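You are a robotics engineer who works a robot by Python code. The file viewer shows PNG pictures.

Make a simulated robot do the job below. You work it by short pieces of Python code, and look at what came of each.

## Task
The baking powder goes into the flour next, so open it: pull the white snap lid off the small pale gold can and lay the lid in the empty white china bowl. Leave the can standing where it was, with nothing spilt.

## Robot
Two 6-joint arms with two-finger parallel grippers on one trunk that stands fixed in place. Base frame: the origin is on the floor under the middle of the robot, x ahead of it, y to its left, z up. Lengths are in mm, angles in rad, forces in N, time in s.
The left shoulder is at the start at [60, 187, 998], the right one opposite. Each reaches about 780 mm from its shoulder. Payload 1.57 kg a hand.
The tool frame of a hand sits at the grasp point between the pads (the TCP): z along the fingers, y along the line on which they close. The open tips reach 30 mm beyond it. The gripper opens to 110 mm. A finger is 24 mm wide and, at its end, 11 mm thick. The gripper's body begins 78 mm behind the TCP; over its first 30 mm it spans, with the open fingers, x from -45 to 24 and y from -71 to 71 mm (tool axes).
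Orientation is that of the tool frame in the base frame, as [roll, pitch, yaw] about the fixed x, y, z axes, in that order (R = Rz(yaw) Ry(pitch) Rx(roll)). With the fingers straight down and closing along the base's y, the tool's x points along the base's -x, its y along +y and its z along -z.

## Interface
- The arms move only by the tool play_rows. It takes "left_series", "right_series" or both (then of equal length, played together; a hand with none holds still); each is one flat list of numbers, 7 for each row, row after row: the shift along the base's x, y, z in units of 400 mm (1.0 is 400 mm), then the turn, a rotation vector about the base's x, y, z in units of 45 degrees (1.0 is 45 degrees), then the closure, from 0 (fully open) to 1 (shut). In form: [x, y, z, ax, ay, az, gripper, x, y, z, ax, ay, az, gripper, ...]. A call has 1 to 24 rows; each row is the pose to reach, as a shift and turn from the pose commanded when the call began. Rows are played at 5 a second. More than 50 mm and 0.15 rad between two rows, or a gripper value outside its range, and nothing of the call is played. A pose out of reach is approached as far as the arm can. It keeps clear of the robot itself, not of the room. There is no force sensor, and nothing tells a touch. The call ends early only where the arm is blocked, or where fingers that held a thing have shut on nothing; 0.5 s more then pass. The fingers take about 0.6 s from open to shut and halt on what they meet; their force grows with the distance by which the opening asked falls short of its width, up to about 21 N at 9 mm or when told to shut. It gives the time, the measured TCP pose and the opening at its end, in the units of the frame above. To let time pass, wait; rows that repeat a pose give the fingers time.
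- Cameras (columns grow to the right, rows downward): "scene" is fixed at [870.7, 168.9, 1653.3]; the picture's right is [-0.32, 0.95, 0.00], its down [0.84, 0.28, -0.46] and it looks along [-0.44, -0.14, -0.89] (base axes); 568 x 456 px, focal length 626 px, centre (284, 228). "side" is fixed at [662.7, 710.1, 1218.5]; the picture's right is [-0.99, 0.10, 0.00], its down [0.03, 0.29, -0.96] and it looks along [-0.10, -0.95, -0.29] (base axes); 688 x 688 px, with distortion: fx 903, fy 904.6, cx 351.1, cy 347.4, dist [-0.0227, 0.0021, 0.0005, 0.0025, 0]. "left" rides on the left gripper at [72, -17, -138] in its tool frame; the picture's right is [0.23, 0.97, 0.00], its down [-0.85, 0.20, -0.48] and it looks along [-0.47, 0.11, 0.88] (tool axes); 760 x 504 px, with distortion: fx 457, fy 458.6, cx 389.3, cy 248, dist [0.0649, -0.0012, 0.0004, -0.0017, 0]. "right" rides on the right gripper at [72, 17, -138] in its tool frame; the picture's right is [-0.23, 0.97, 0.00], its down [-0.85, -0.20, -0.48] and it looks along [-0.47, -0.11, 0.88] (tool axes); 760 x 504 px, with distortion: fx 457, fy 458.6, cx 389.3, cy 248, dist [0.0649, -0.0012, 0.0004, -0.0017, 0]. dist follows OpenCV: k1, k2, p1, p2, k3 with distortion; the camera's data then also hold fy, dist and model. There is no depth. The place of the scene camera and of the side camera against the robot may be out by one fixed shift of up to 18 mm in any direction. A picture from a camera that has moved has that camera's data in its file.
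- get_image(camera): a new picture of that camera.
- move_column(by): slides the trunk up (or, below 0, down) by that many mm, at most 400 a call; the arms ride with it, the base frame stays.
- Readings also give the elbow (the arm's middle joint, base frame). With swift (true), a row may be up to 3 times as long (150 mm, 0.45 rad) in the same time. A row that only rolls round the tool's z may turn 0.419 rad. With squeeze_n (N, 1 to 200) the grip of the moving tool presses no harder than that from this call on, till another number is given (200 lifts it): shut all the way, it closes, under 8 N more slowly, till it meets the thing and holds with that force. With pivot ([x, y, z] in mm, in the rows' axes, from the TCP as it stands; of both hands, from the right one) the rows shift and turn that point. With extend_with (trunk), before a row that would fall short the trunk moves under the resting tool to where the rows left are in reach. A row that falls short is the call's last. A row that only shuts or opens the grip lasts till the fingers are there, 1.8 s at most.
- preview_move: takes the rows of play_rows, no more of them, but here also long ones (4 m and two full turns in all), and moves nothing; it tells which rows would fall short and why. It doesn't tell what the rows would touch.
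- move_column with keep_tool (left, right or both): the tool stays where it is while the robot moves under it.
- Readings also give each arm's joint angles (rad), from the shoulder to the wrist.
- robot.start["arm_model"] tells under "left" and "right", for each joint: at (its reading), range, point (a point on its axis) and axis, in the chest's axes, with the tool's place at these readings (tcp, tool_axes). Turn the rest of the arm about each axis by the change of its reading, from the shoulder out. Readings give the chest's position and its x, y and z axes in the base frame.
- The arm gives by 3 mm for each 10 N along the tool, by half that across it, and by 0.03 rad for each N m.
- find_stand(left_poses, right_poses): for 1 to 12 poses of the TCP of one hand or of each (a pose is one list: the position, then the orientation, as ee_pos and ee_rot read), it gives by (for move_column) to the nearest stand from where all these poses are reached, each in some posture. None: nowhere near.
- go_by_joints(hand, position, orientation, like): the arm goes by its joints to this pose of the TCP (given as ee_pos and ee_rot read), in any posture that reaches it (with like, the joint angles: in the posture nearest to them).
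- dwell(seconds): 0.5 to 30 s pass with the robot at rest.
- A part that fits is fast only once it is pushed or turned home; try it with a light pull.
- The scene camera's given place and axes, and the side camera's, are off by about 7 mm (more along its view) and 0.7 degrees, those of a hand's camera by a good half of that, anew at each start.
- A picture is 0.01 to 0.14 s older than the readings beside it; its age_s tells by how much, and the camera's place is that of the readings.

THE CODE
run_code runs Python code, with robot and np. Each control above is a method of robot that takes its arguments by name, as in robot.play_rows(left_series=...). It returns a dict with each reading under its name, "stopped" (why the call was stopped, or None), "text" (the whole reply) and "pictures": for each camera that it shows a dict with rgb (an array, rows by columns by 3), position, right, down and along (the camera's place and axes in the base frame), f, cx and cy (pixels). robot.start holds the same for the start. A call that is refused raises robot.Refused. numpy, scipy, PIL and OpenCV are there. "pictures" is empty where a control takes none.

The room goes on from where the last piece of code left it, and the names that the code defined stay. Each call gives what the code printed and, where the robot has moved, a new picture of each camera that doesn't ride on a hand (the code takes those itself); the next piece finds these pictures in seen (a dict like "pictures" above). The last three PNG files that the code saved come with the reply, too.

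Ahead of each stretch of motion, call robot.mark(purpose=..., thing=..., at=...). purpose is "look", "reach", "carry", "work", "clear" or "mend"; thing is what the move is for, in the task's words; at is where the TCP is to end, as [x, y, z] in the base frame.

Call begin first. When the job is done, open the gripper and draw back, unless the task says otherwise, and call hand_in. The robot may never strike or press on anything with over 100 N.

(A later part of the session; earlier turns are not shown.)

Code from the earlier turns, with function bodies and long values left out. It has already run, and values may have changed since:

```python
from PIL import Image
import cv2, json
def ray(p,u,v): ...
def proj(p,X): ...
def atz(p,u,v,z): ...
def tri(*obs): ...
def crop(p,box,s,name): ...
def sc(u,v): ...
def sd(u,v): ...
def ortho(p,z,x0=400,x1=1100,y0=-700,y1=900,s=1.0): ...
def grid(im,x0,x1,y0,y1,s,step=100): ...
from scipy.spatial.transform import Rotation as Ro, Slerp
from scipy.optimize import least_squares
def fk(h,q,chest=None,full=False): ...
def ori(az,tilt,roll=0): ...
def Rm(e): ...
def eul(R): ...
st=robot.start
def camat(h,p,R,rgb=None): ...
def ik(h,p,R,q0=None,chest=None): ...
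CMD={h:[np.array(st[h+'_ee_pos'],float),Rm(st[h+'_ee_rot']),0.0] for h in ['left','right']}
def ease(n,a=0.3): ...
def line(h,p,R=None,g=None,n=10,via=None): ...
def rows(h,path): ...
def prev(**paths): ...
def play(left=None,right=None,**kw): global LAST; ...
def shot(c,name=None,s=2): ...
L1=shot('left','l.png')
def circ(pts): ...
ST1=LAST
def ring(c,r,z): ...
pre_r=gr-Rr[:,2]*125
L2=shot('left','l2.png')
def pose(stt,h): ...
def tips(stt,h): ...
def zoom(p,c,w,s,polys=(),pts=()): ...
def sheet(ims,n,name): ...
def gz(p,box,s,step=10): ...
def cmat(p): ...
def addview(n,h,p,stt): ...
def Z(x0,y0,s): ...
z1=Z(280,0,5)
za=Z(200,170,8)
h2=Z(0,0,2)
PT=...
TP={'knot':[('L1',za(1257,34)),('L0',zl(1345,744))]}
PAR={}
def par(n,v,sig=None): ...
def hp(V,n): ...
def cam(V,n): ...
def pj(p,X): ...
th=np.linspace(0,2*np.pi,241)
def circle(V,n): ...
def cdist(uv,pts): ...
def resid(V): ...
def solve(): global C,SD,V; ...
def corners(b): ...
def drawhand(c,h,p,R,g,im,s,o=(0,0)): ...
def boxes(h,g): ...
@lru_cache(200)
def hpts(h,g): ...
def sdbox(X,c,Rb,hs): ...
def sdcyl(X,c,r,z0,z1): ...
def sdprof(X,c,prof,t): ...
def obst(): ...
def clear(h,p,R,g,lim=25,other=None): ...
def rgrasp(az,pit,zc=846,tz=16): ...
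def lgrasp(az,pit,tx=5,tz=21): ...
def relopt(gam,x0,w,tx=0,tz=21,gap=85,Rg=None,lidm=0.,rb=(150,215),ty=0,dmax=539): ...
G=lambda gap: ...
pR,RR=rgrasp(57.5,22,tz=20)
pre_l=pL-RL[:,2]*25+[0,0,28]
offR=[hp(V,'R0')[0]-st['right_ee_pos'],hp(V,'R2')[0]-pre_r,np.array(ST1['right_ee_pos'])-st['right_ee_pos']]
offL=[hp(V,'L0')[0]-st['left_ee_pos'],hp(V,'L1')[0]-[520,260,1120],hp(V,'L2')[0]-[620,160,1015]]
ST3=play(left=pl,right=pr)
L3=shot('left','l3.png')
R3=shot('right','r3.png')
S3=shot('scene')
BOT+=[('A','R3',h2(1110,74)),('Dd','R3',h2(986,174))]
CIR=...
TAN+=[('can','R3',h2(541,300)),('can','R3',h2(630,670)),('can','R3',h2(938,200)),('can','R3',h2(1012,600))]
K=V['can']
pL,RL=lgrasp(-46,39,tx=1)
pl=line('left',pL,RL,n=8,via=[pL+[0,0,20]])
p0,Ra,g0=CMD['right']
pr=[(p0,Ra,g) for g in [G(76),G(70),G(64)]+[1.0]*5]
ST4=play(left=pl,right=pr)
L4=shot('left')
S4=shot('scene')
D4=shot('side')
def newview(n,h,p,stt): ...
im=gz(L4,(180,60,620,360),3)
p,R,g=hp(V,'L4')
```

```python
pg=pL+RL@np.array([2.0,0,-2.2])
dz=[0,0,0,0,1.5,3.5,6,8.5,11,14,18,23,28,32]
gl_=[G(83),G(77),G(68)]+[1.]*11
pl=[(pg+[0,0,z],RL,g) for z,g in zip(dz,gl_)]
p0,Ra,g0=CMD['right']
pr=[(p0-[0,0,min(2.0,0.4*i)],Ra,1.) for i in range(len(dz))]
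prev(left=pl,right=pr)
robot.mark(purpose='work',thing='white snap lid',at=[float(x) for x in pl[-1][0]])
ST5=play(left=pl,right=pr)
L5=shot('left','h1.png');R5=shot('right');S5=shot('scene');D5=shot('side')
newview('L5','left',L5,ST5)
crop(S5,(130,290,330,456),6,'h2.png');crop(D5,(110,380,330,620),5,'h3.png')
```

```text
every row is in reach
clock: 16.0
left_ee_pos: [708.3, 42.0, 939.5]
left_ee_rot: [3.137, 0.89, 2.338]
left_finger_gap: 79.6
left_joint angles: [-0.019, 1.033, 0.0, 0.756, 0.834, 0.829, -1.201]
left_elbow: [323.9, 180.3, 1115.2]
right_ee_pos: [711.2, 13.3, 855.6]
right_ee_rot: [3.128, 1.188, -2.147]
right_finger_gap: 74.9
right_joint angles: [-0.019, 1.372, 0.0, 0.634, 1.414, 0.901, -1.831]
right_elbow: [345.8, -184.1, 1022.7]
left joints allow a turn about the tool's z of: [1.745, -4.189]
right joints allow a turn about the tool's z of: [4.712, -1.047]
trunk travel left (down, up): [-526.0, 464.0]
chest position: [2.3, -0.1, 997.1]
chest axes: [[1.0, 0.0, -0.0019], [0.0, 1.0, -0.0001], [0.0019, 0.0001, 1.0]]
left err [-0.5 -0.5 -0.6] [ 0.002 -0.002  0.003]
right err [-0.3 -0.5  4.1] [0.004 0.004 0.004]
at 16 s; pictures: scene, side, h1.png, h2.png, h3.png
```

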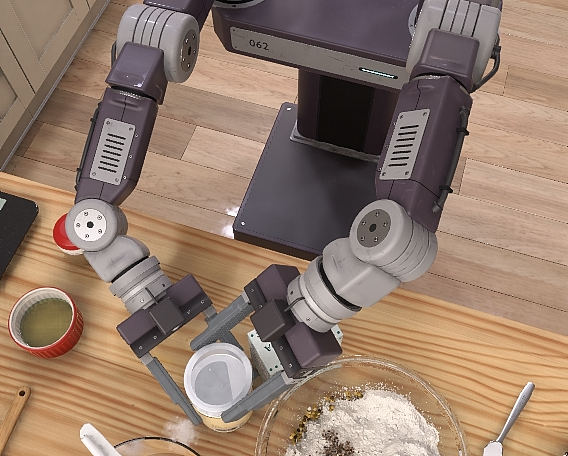

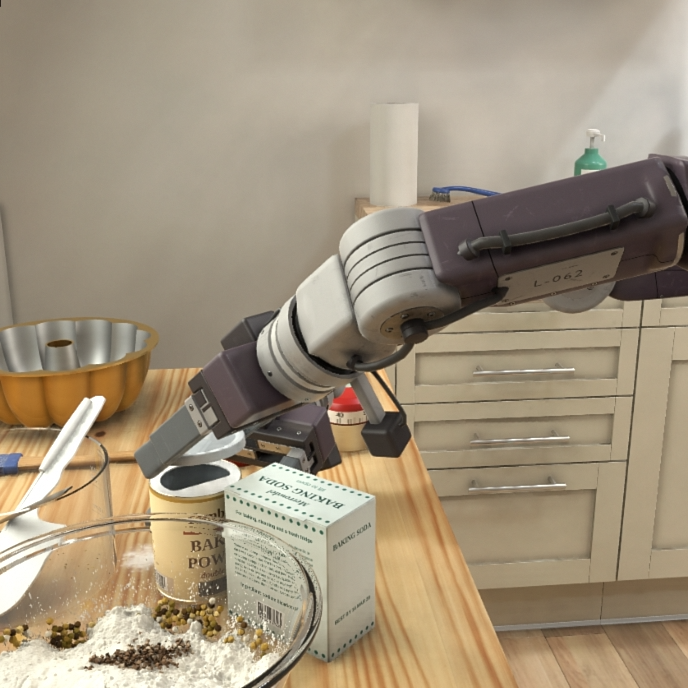

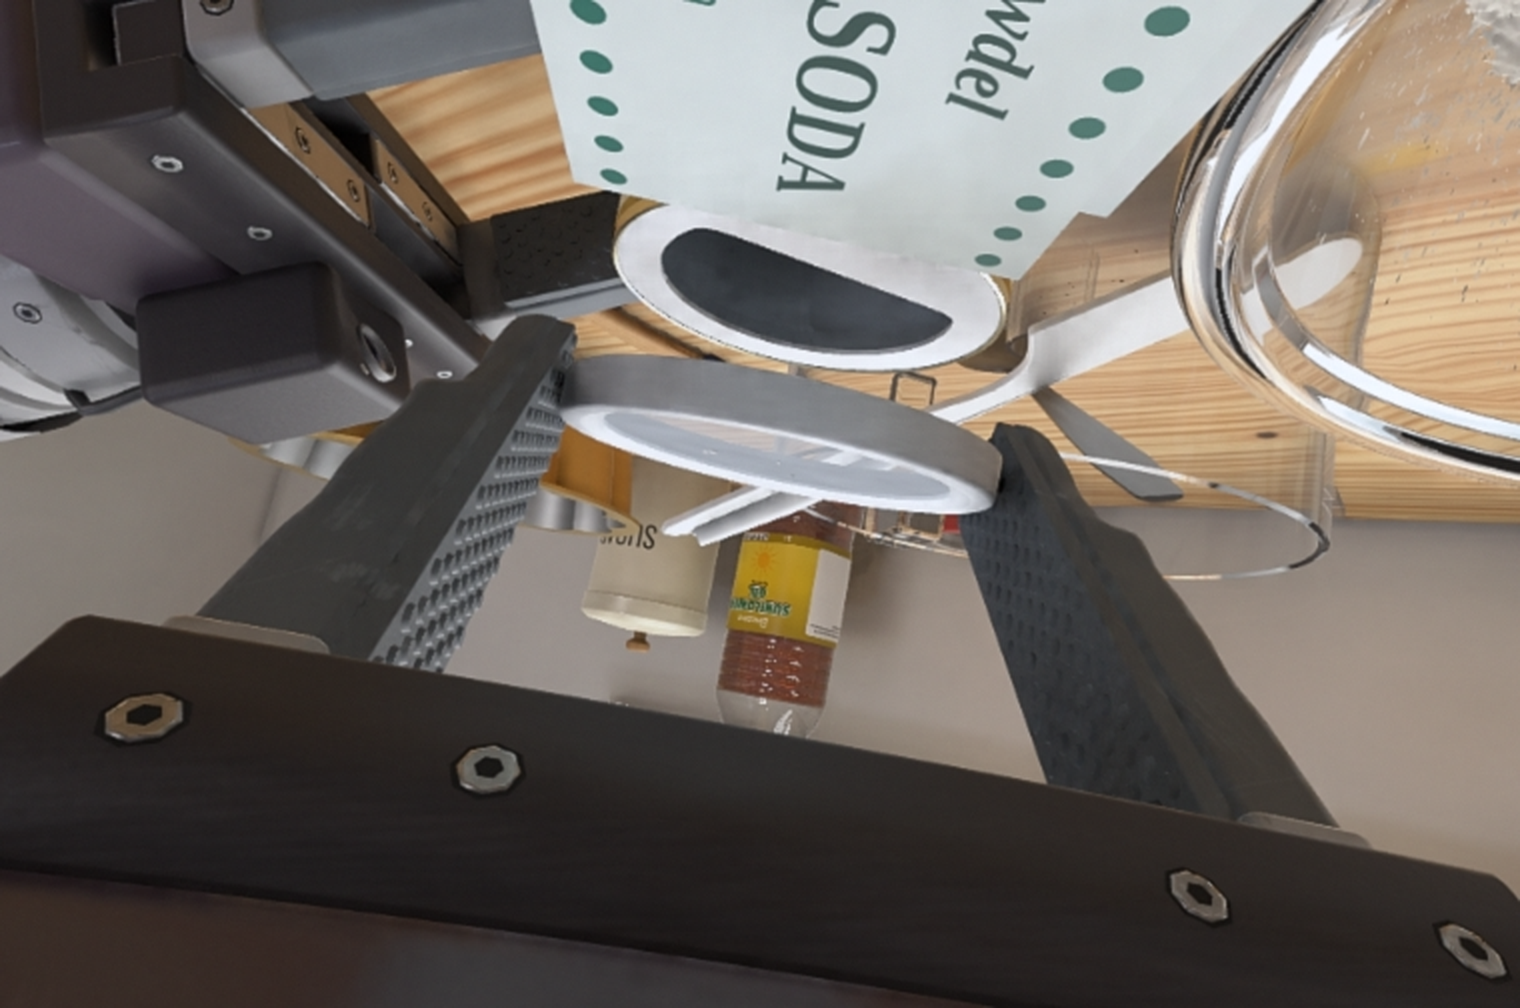

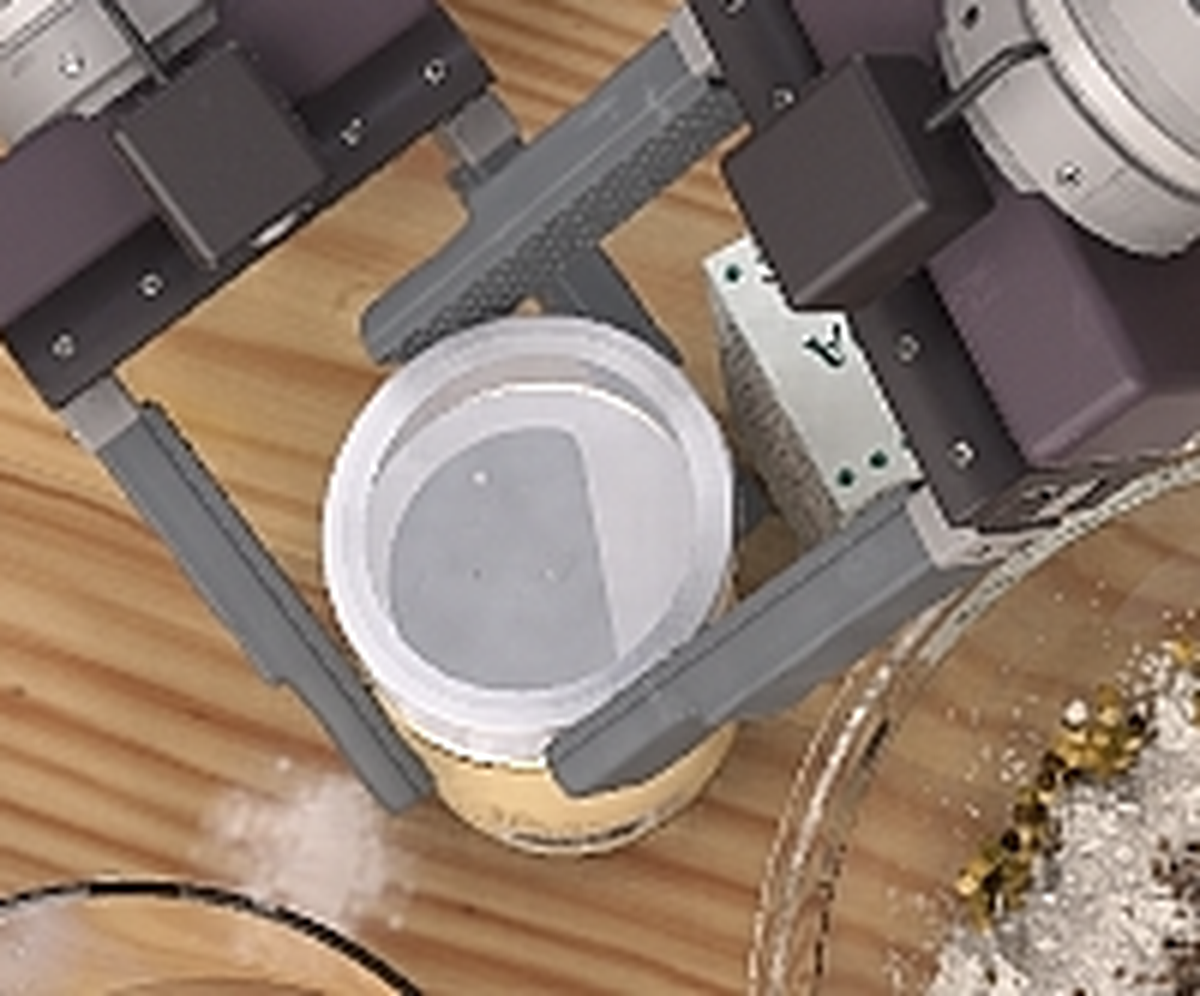

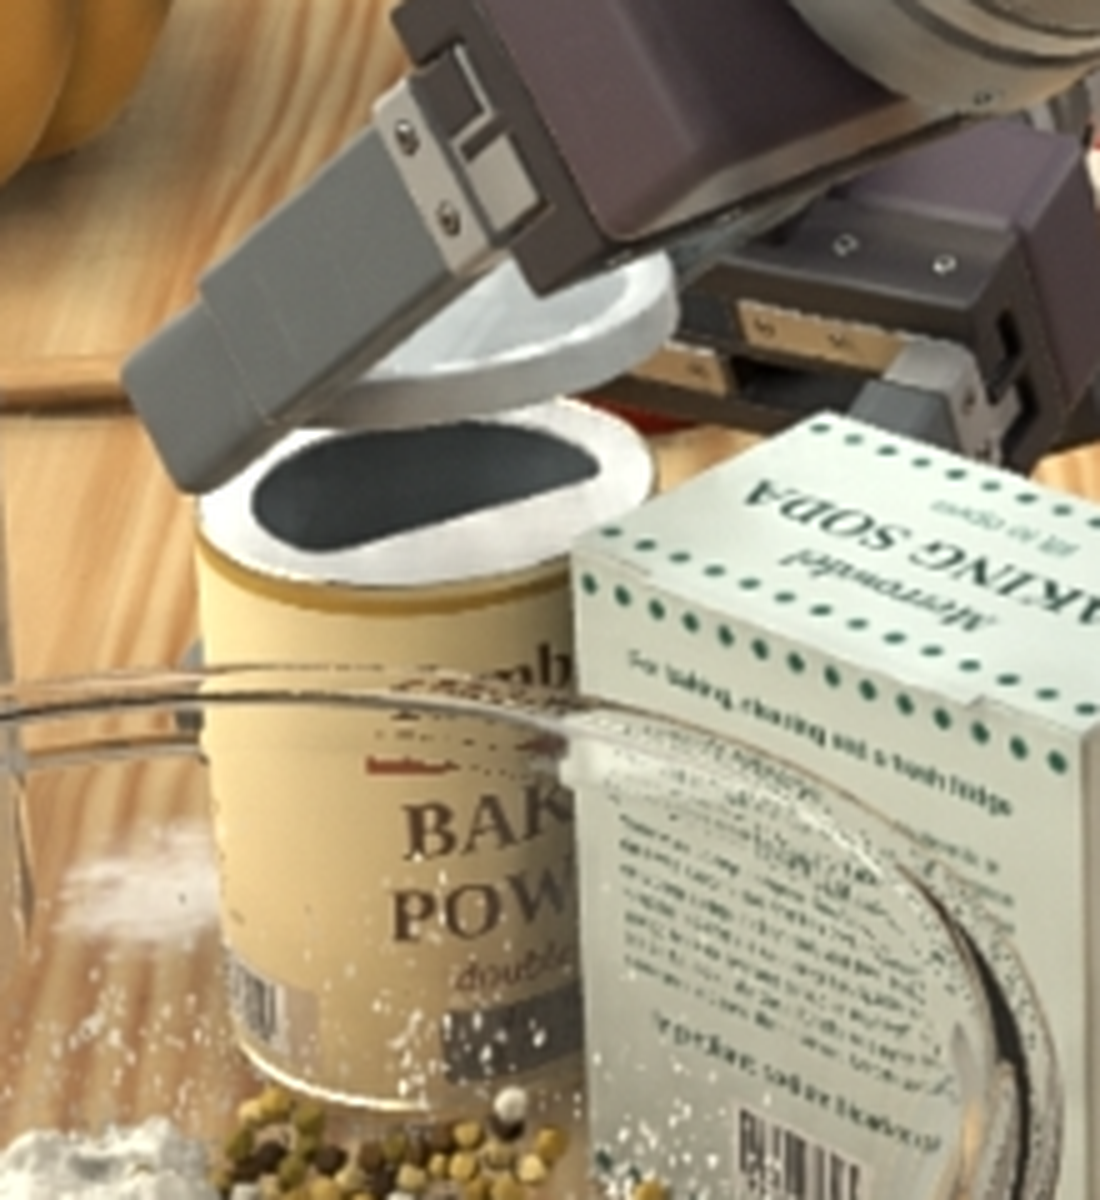

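```python
p5,R5_,g5=hp(V,'L5')
def lidring(x,p,R,top,r=39.6):
    Rg=ori(0,90-x[3]).T@Ro.from_euler('x',x[4],degrees=True).as_matrix()
    return (ring((0,0),r,3.85 if top else -3.85)@Rg.T+x[:3])@R.T+p
topL=np.array([h2(*q) for q in[(562,412),(620,448),(720,478),(850,505),(950,515),(996,501),(620,404),(780,422),(920,457)]])
botL=np.array([h2(*q) for q in[(620,353),(720,363),(850,391),(950,423)]])
topS=np.array([Z(130,290,6)(*q) for q in[(323,525),(365,400),(445,335),(540,315),(630,338),(350,630)]])
def f(x):return np.r_[cdist(pj(C['L5'],lidring(x,p5,R5_,1)),topL),cdist(pj(C['L5'],lidring(x,p5,R5_,0)),botL),cdist(pj(C['S'],lidring(x,p5,R5_,1)),topS),x[1]*2]
s=least_squares(f,[1,0,21,35,0]);LX=s.x;print(LX,s.fun.round(1))
RgL=(ori(0,90-LX[3]).T@Ro.from_euler('x',LX[4],degrees=True).as_matrix()).T
for w in(.1,.3,.7):pe,Re=relopt(0,[815,425,900,14,18,180],w,tx=LX[0],ty=LX[1],tz=LX[2],Rg=RgL)
for w in(.3,.7,2):relopt(0,[818,425,900,14,15,0],w,tx=LX[0],ty=LX[1],tz=LX[2],Rg=RgL,rb=(-30,30))
```

```text
[ 1.052  0.414 20.443 33.936  0.511] [ 0.9  0.5  0.3 -0.2 -0.4  0.   0.3 -1.9 -2.6 -0.5  1.1  2.   1.5  0.4 -0.7 -0.6 -0.1  0.1  1.3  0.8]
0 0.1 [815.4 424.2 885.3  17.1  15.9 178.7] r 65.9 normal [-0.73 -0.23 -0.64] [ 0. -0.  3. -0. -0.  0.] (array([0.308, 1.451, 0.   , 0.425, 2.839, 0.028, 0.323]), np.float64(3.3278270249287646e-13))
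0 0.3 [816.5 426.1 885.5  17.6  13.9 177.8] r 65.0 normal [-0.7  -0.25 -0.67] [0.  0.  4.3 0.  0.  0. ] (array([ 0.303,  1.484,  0.   ,  0.387,  0.179, -0.057,  3.002]), np.float64(1.3651012036433519))
0 0.7 [819.5 418.5 888.1  13.   11.3 180. ] r 61.8 normal [-0.69 -0.15 -0.7 ] [ 0.   0.   2.9 -0.   9.4  0. ] (array([0.33 , 1.484, 0.   , 0.425, 2.512, 0.173, 0.601]), np.float64(4.972208893839421e-13))
0 0.3 [817.3 418.9 885.5  13.4  14.3   1.2] r 64.0 normal [-0.32 -0.1   0.94] [-0.  -0.  -0.   1.3  3.3 -0. ] (array([ 0.327,  1.46 ,  0.   ,  0.425, -0.959, -0.11 ,  0.912]), np.float64(2.743586660903096e-12))
0 0.7 [819.2 417.3 886.   11.9  11.    0.1] r 62.3 normal [-0.38 -0.09  0.92] [-0.   0.  -0.   2.4  2.9  0. ] (array([ 0.335,  1.487,  0.   ,  0.425, -0.71 , -0.193,  0.676]), np.float64(4.5381636064031557e-13))
0 2 [819.6 418.2 886.5  12.3   9.   -0.8] r 61.7 normal [-0.41 -0.09  0.91] [ 0.   0.  -0.   3.8  2.5 -0. ] (array([ 0.334,  1.503,  0.   ,  0.425, -0.543, -0.231,  0.527]), np.float64(3.753129702623007e-13))
at 16 s; pictures: none, as the robot has not moved
```

```python
p0,Ra,_=CMD['right'];p1=p0+[0,0,2.]
endR=np.array([615,-125,955.])
sv=CMD['right'];CMD['right']=[p1,Ra,G(85)]
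back=line('right',endR,ori(50,62),n=14,via=[p1-ori(61,68)[:,2]*70,p1-ori(60,68)[:,2]*130]);CMD['right']=sv
pr=[(p1,Ra,G(74)),(p1,Ra,G(85))]+[(p,R,G(85)*np.clip((11-i)/3,0,1)) for i,(p,R,g) in enumerate(back)]
for a in pr[1:]:print(a[0].round(),clear('right',a[0],a[1],110.6*(1-a[2])-.9,20,other=('left',p5,R5_,80)))
prev(right=pr)
cc=LX[:3]
def lpose(c,az,al,ro):
    R=ori(az,90-al,ro);return np.array(c,float)-R@cc,R
def bez(pts,s):
    q=[np.array(x,float) for x in pts]
    while len(q)>1:q=[a*(1-s)+b*s for a,b in zip(q[:-1],q[1:])]
    return q[0]
c0=CMD['left'][0]+CMD['left'][1]@cc
HOV=[792,402,925,9,21,-180]
ctrl=[[*c0,-46,39,0],[725,70,1030,-32,34,-50],[765,330,1030,-2,27,-140],HOV]
pl=[];q=ST5['left_joint angles']
for s_ in ease(24,.2):
    x=bez(ctrl,s_);p,R=lpose(x[:3],*x[3:]);pl.append((p,R,1.));q,e=ik('left',p,R,q)
    print(x.round(),q.round(2),round(e,1),clear('left',p,R,80,40))
a=[CMD['left']]+pl;print(max(np.linalg.norm(x[0]-y[0]) for x,y in zip(a,a[1:])),max(Ro.from_matrix(x[1]@y[1].T).magnitude() for x,y in zip(a,a[1:])))
prev(left=pl)
```

```text
[711.  14. 853.] {'box': (2.9, 'fing+1'), 'table': (19.9, 'cam'), 'can': (3.6, 'tip-1')}
[710.  11. 855.] {'box': (3.8, 'fing+1'), 'can': (3.8, 'tip-1')}
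[706.   4. 858.] {'box': (5.5, 'fing+1'), 'can': (3.6, 'tip+1')}
[700.  -6. 863.] {'box': (8.8, 'tip+1'), 'can': (3.6, 'tip+1')}
[693. -20. 869.] {'box': (12.5, 'tip+1'), 'can': (8.1, 'tip+1')}
[683. -35. 877.] {'can': (18.2, 'tip+1')}
[674. -50. 885.] {'timer': (18.3, 'cam')}
[665. -64. 894.] {}
[656. -78. 904.] {}
[646. -90. 914.] {}
[ 636. -102.  926.] {}
[ 628. -112.  937.] {}
[ 621. -119.  946.] {}
[ 617. -123.  952.] {}
[ 615. -125.  955.] {}
every row is in reach
[720.  33. 929. -46.  39.  -1.] [-0.02  1.04  0.    0.74  0.83  0.83 -1.17] 0.0 {'box': (35.5, 'fing-1'), 'can': (23.6, 'tip+1'), 'lid': (15.8, 'tip+1'), 'glass': (27.8, 'tip+1')}
[720.  35. 935. -45.  39.  -4.] [-0.01  1.02  0.    0.76  0.84  0.82 -1.11] 0.0 {'can': (27.9, 'tip+1'), 'lid': (20.0, 'tip+1'), 'glass': (27.5, 'tip+1')}
[721.  40. 943. -44.  38.  -9.] [-0.01  0.99  0.    0.79  0.84  0.8  -1.03] 0.0 {'can': (34.3, 'tip+1'), 'lid': (26.4, 'tip+1'), 'glass': (27.4, 'tip+1')}
[722.  48. 953. -42.  38. -15.] [-0.    0.96  0.    0.83  0.84  0.78 -0.91] 0.0 {'lid': (35.0, 'tip+1'), 'glass': (29.3, 'tip+1')}
[724.  60. 964. -39.  37. -23.] [ 0.01  0.92  0.    0.87  0.85  0.75 -0.75] 0.0 {'glass': (34.6, 'tip+1')}
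[726.  76. 975. -36.  36. -33.] [ 0.03  0.88  0.    0.91  0.86  0.72 -0.58] 0.0 {'glass': (39.8, 'tip+1')}
[729.  94. 984. -33.  35. -42.] [ 0.05  0.85  0.    0.95  0.88  0.68 -0.41] 0.0 {}
[732. 113. 991. -30.  34. -52.] [ 0.07  0.83  0.    0.98  0.89  0.65 -0.23] 0.0 {}
[736. 134. 997. -27.  33. -63.] [ 0.1   0.81  0.    1.01  0.91  0.61 -0.05] 0.0 {}
[ 739.  157. 1001.  -24.   32.  -73.] [0.13 0.8  0.   1.03 0.92 0.58 0.12] 0.0 {}
[ 744.  180. 1003.  -21.   31.  -83.] [0.15 0.79 0.   1.05 0.95 0.54 0.3 ] 0.0 {}
[ 748.  204. 1004.  -17.   30.  -94.] [0.18 0.8  0.   1.06 0.97 0.51 0.47] 0.0 {}
[ 752.  228. 1003.  -14.   29. -104.] [0.21 0.8  0.   1.06 1.   0.47 0.63] 0.0 {}
[ 757.  253. 1001.  -11.   28. -114.] [0.23 0.82 0.   1.06 1.04 0.43 0.79] 0.0 {}
[ 761.  276.  996.   -8.   27. -124.] [0.25 0.84 0.   1.05 1.08 0.39 0.93] 0.0 {}
[ 766.  300.  991.   -5.   27. -134.] [0.28 0.87 0.   1.03 1.13 0.36 1.07] 0.0 {}
[ 771.  322.  983.   -2.   26. -143.] [0.29 0.91 0.   1.01 1.19 0.32 1.18] 0.0 {}
[ 775.  342.  974.    1.   25. -152.] [0.31 0.95 0.   0.98 1.26 0.28 1.28] 0.0 {'glass': (38.2, 'tip+1')}
[ 780.  361.  963.    3.   24. -160.] [0.32 0.99 0.   0.95 1.35 0.25 1.35] 0.0 {'glass': (32.8, 'tip+1')}
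[ 784.  377.  952.    5.   23. -167.] [0.33 1.04 0.   0.91 1.45 0.22 1.38] 0.0 {'glass': (26.6, 'tip+1')}
[ 787.  388.  942.    7.   22. -173.] [0.34 1.08 0.   0.88 1.55 0.2  1.39] 0.0 {'glass': (24.1, 'tip+1')}
[ 790.  396.  933.    8.   21. -177.] [0.34 1.12 0.   0.85 1.63 0.19 1.37] 0.0 {'glass': (24.9, 'tip+1'), 'whisk': (39.1, 'tip+1')}
[ 791.  400.  928.    9.   21. -179.] [0.35 1.14 0.   0.83 1.69 0.18 1.36] 0.0 {'glass': (23.6, 'fing+1'), 'whisk': (34.8, 'tip+1')}
[ 792.  402.  925.    9.   21. -180.] [0.35 1.15 0.   0.82 1.72 0.18 1.35] 0.0 {'glass': (22.8, 'fing+1'), 'whisk': (32.7, 'tip+1')}
23.816505141631996 0.21740042600393475
left hand would fall short: row 19 (row 19: the arm is stretched; short by 18.0 mm and 4.8 rad; another posture of the arm reaches the last pose; with extend_with the robot looks for a place from which the rows are in reach)
at 16 s; pictures: scene, side
```

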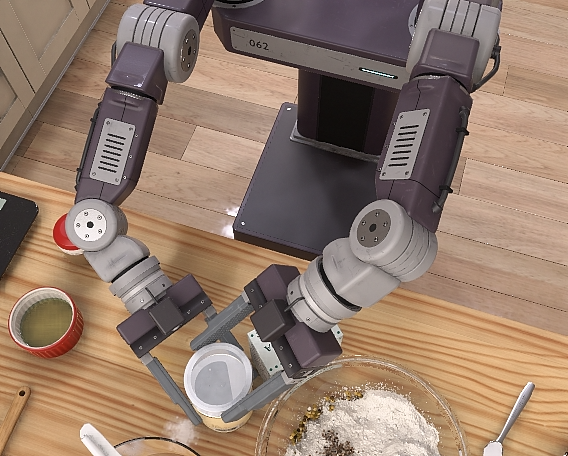

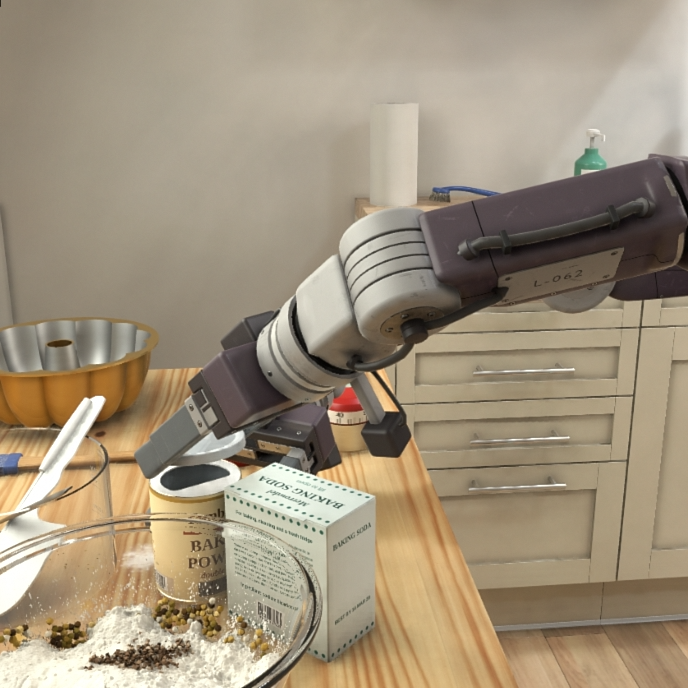

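```python
def rows(h,path):
    p0,Ra,_=CMD[h];o=[];last=np.zeros(3)
    for p,R,g in path:
        rv=Ro.from_matrix(R@Ra.T).as_rotvec();n=np.linalg.norm(rv)
        if n>1e-6:
            alt=rv*(1-2*np.pi/n)
            if np.linalg.norm(alt-last)<np.linalg.norm(rv-last):rv=alt
        last=rv;o+=list((p-p0)/400)+list(rv/(np.pi/4))+[float(np.clip(g,0,1))]
    return [float(x) for x in o]
prev(left=pl)
robot.mark(purpose='clear',thing='small pale gold can',at=[float(x) for x in endR])
ST6=play(right=pr)
S6=shot('scene');crop(S6,(130,290,330,456),6,'i1.png');R6=shot('right','i2.png')
prev(left=pl)
```

```text
every row is in reach
clock: 19.9
left_ee_pos: [709.4, 42.3, 939.7]
left_ee_rot: [3.137, 0.889, 2.339]
left_finger_gap: 79.6
left_joint angles: [-0.019, 1.037, 0.0, 0.747, 0.831, 0.831, -1.197]
left_elbow: [323.4, 179.3, 1114.1]
right_ee_pos: [613.7, -126.9, 956.1]
right_ee_rot: [-3.14, 1.083, -2.27]
right_finger_gap: 109.9
right_joint angles: [0.243, 0.682, 0.0, 1.548, 1.41, 0.934, -2.065]
right_elbow: [257.9, -236.4, 1196.2]
right joints allow a turn about the tool's z of: [5.061, -0.873]
trunk travel left (down, up): [-526.0, 464.0]
chest position: [2.7, -0.5, 997.1]
chest axes: [[1.0, 0.0, -0.0023], [0.0, 1.0, 0.0003], [0.0023, -0.0003, 1.0]]
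right err [-1.3 -1.9  1.1] [ 0.    -0.001 -0.002]
every row is in reach
at 20 s; pictures: scene, side, i1.png, i2.png
```

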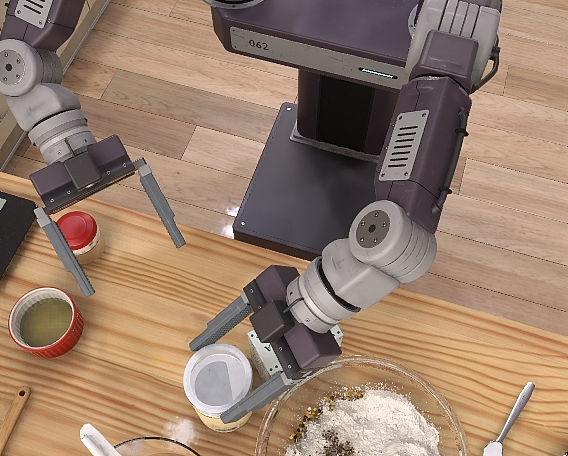

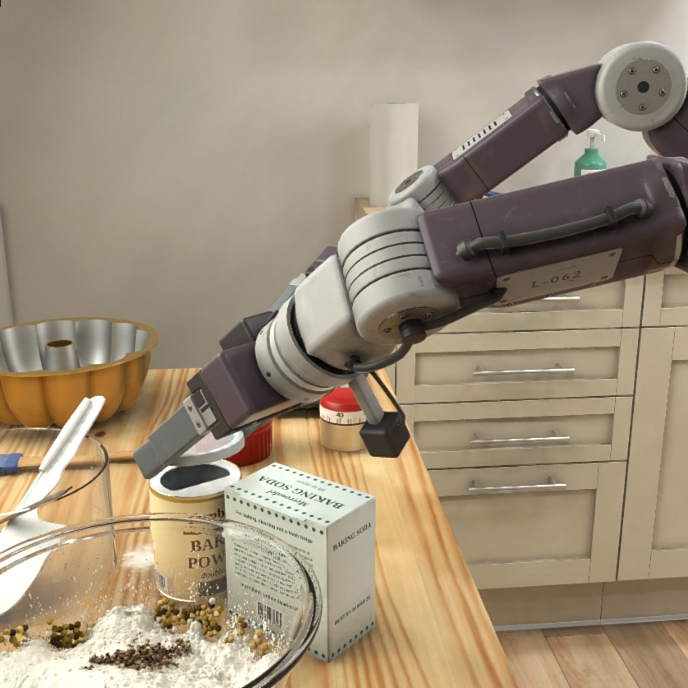

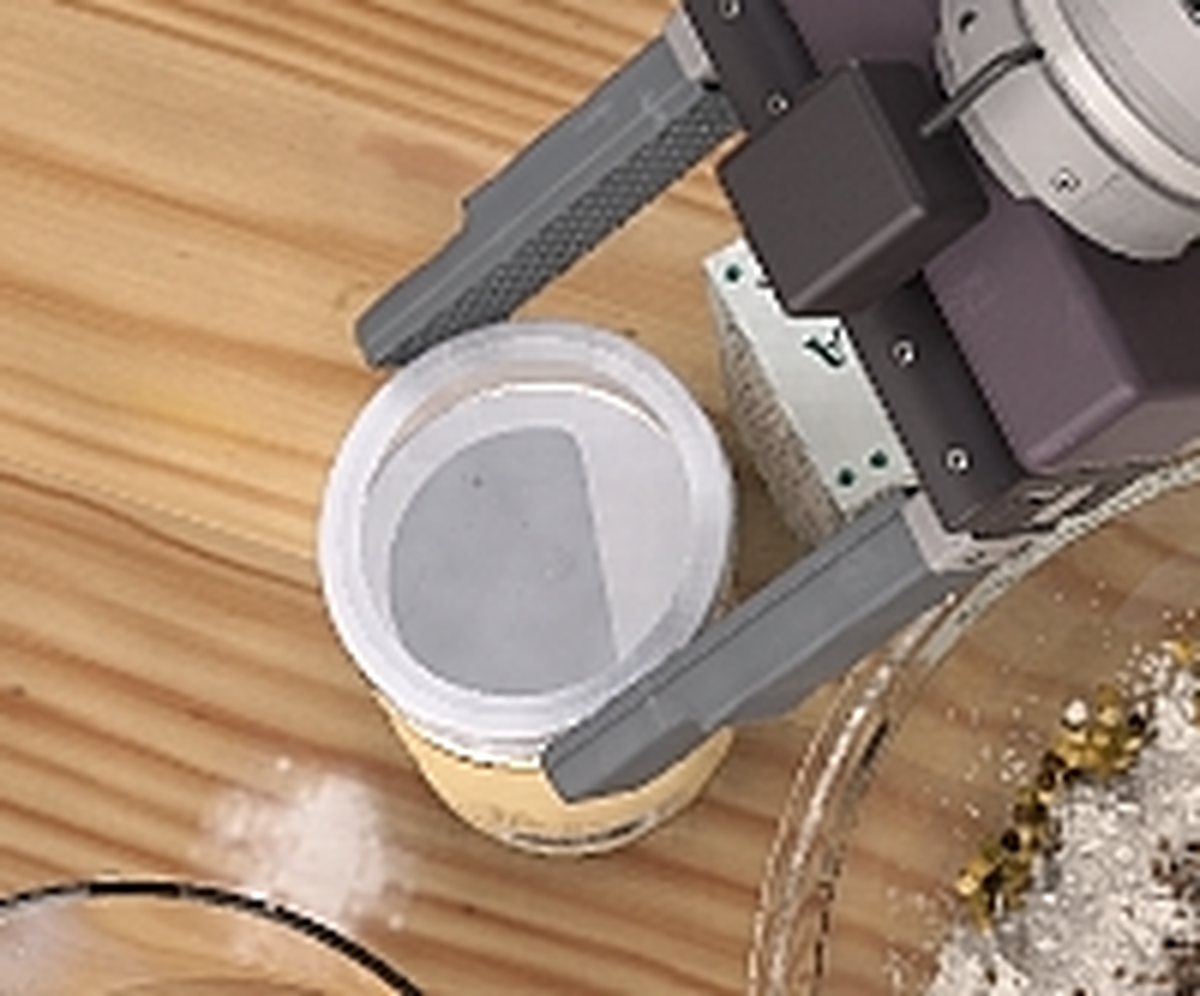

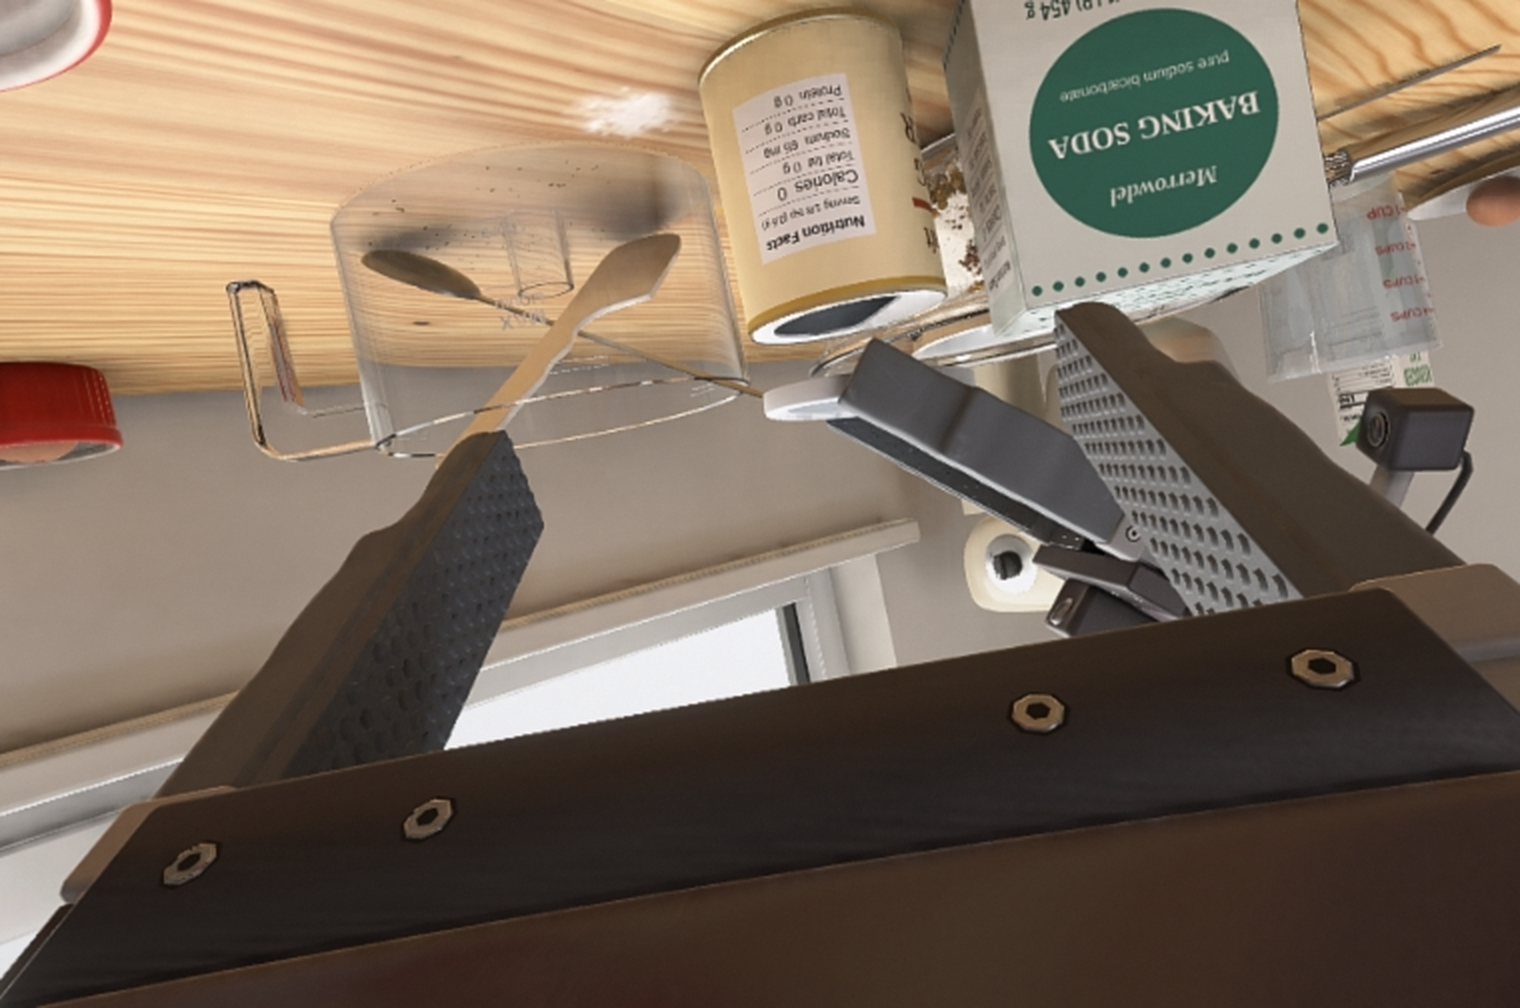

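```python
HOV=[792,402,932,9,21,-180]
ctrl=[[*c0,-46,39,0],[720,65,1045,-33,34,-45],[760,335,1045,-2,27,-145],HOV]
pl=[];q=ST6['left_joint angles'];mq=9
for s_ in ease(24,.2):
    x=bez(ctrl,s_);p,R=lpose(x[:3],*x[3:]);pl.append((p,R,1.));q,e=ik('left',p,R,q);mq=min(mq,q[3])
print(mq,q)
r=prev(left=pl)
if 'every row' in r['text']:
    robot.mark(purpose='carry',thing='white snap lid',at=[float(x) for x in pl[-1][0]])
    ST7=play(left=pl,swift=True)
    L7=shot('left','j1.png');S7=shot('scene');D7=shot('side');R7=shot('right','j2.png')
    newview('L7','left',L7,ST7)
```

```text
0.7424103341347327 [0.347 1.138 0.    0.818 1.638 0.177 1.434]
every row is in reach
clock: 25.8
left_ee_pos: [772.5, 399.3, 938.4]
left_ee_rot: [-3.138, -1.201, 0.155]
left_finger_gap: 79.6
left_joint angles: [0.346, 1.126, 0.0, 0.826, 1.609, 0.175, 1.463]
left_elbow: [315.2, 281.1, 1090.8]
right_ee_pos: [612.3, -124.7, 956.7]
right_ee_rot: [3.141, 1.082, -2.269]
right_finger_gap: 109.9
right_joint angles: [0.243, 0.682, 0.0, 1.548, 1.408, 0.935, -2.065]
right_elbow: [257.9, -236.4, 1196.2]
left joints allow a turn about the tool's z of: [4.538, -1.571]
trunk travel left (down, up): [-526.0, 464.0]
chest position: [2.7, 0.1, 997.1]
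chest axes: [[1.0, 0.0, -0.0023], [0.0, 1.0, -0.0003], [0.0023, 0.0003, 1.0]]
left err [-0.2 -0.1  0.1] [0.001 0.003 0.001]
at 26 s; pictures: scene, side, j1.png, j2.png
```

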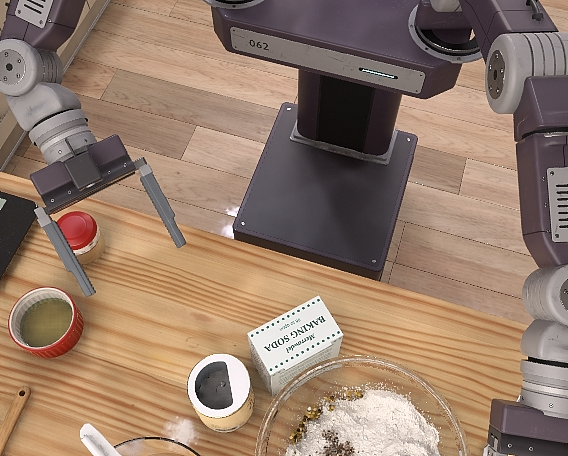

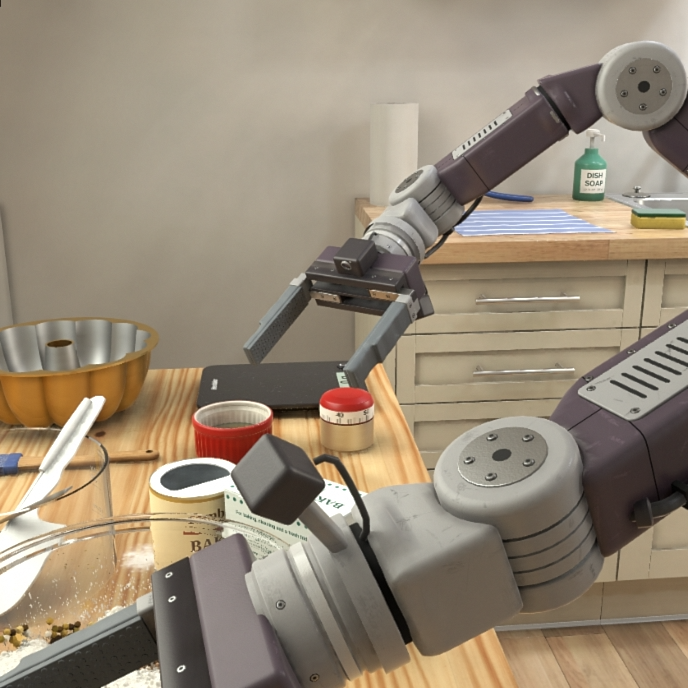

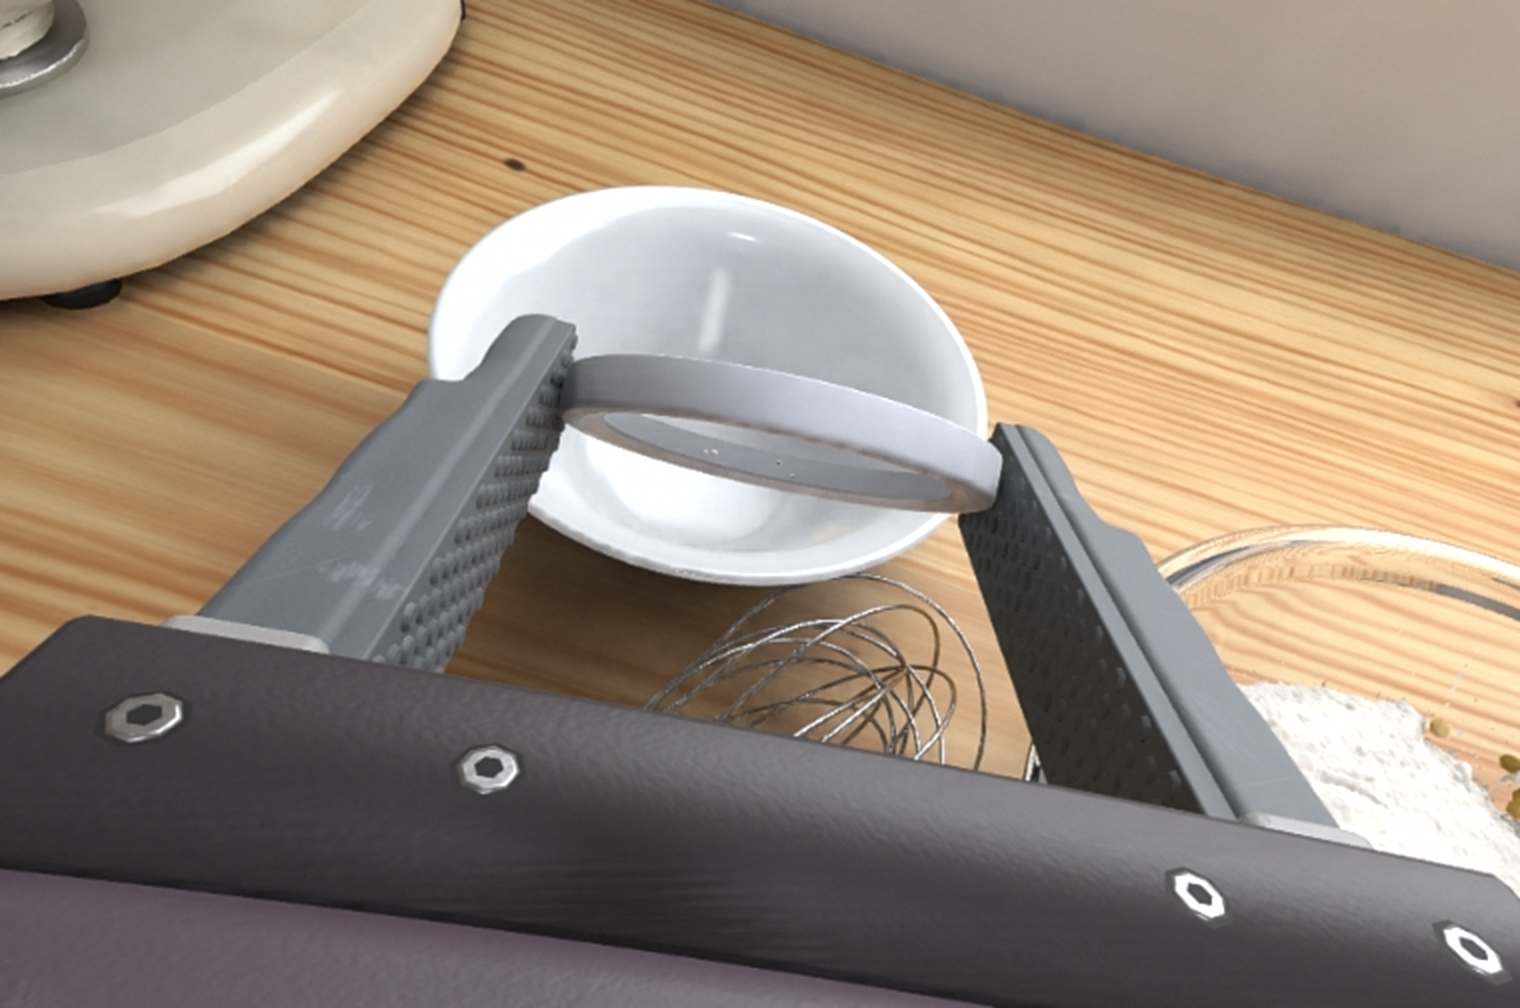

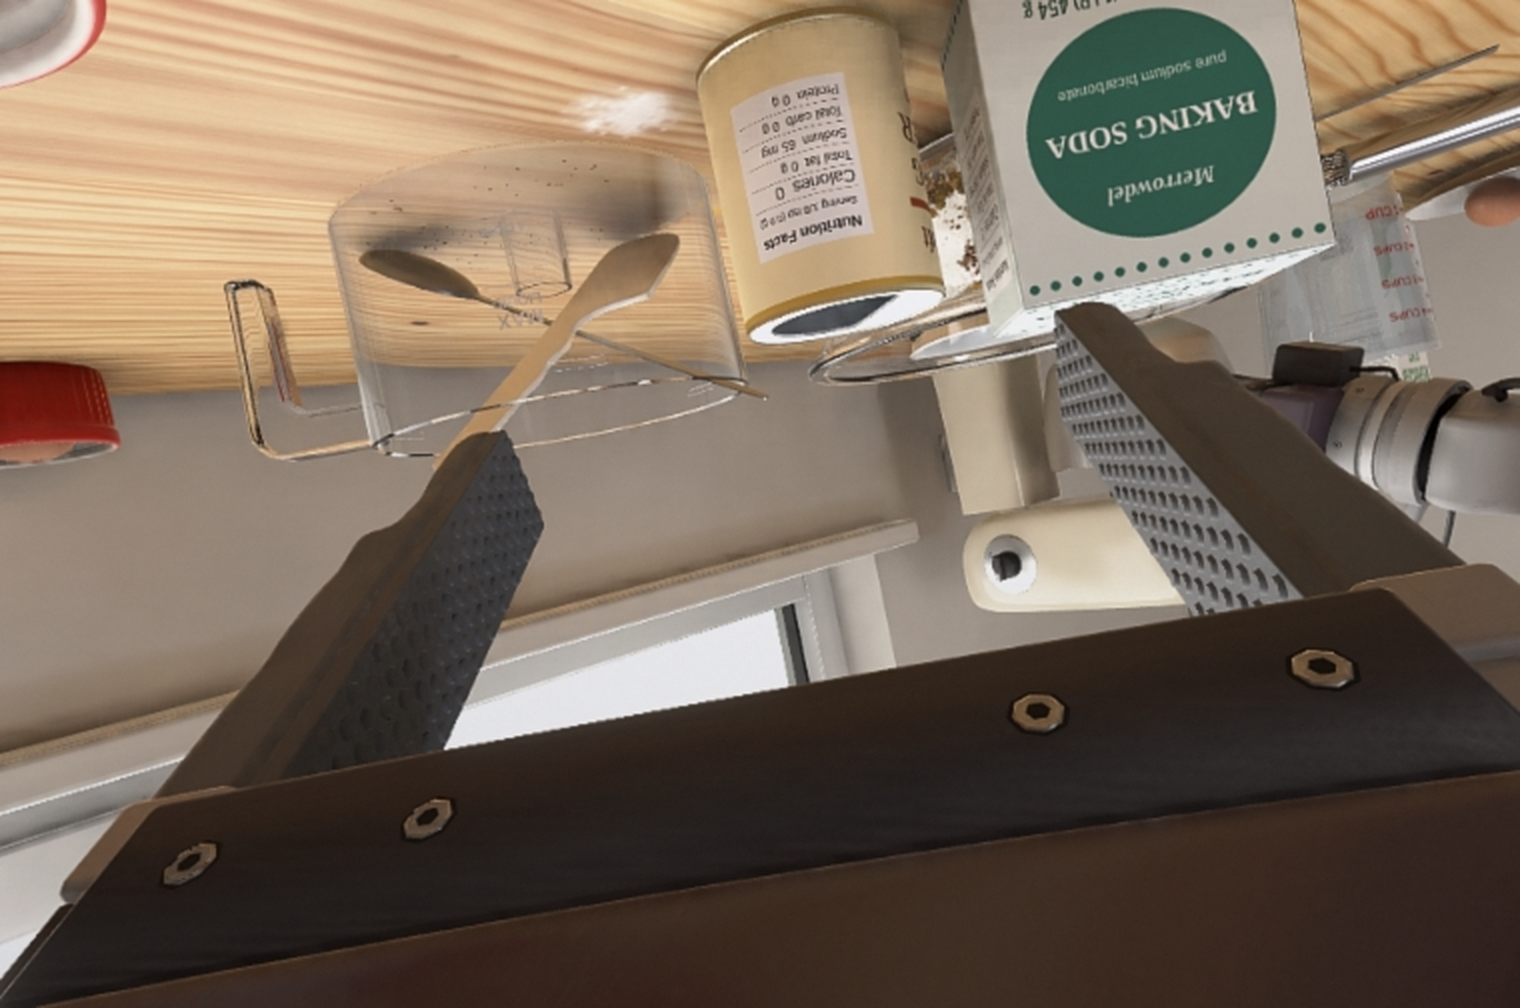

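```python
CIR+=[('white','L7',[h2(*x) for x in[(428,345),(445,280),(500,221),(580,192),(660,185),(760,199),(860,241),(940,305),(986,400),(945,525),(870,566),(760,585),(660,574),(580,547),(535,518)]],.8),
('glass','L7',[h2(*x) for x in[(1165,560),(1240,531),(1330,524),(1430,537),(1510,560)]],2.5)]
TP['knot2']=[('L1',za(795,1003)),('L7',h2(516,164))];par('knot2',[1040,555])
solve()
for n in['left','zt','white','glass','pL7']:print(n,V[n].round(1),SD[n].round(1))
OB=obst()
def sph(c,r,cm):
    d=np.array(c,float)-cm['position'];d/=np.linalg.norm(d);a=np.cross(d,[0,0,1.]);a/=np.linalg.norm(a);b=np.cross(d,a)
    return np.array(c)+r*(np.cos(th)[:,None]*a+np.sin(th)[:,None]*b)
def poly(im,cm,X,o,s,col=(255,0,0)):
    ok=(X-cm['position'])@cm['along']>60;uv=((pj(cm,X)-o)*s)
    for i in range(len(X)-1):
        if ok[i] and ok[i+1] and np.abs(uv[i:i+2]).max()<4000:cv2.line(im,tuple(uv[i].astype(int)),tuple(uv[i+1].astype(int)),col,1)
for n,pic,box,s,f_ in[('L7',L7,(180,70,760,430),3,'k1.png'),('L1',L1,(200,120,600,310),4,'k2.png'),('L2',L2,(520,50,760,260),5,'k3.png')]:
    im=gz(pic,box,s)
    for c_ in('white','glass'):poly(im,C[n],circle(V,c_),box[:2],s)
    poly(im,C[n],sph([783,380,839],42,C[n]),box[:2],s,(0,255,0))
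    Image.fromarray(im).save(f_)
```

```text
cost 70.86784056982692 427 163
('glass', 'D') [-2.2 -0.8 -0.2 -0.4  0.6  1.  -0.8 -2.3 -1.6]
('glass', 'L1') [ 4.1  0.3 -2.3 -2.6 -0.9  0.2 -0.  -0.2 -0.7]
('white', 'L7') [ 1.7  1.  -1.4 -0.4 -0.3 -0.6 -0.2 -0.5  0.9 -0.3  1.5  0.5 -0.9 -2.3 -0.6]
('prior', 'left') [-0.5 -0.   2.3  0.5  0.9 -1.3]
left [-1.4 -0.1  6.9  3.1  5.4 -8.1] [0.4 0.4 0.6 1.3 1.4 1.4]
zt [801.1] [0.5]
white [887.2 426.3  85.  865.4] [1.3 0.8 0.4 0.9]
glass [751.6 214.3 121.6 895.8] [0.8 0.5 0.5 0.8]
pL7 [ 0.3 -0.4 -0.1 -0.1  1.  -0.4] [0.6 0.7 0.6 1.4 1.5 1.5]
at 26 s; pictures: k1.png, k2.png, k3.png
```

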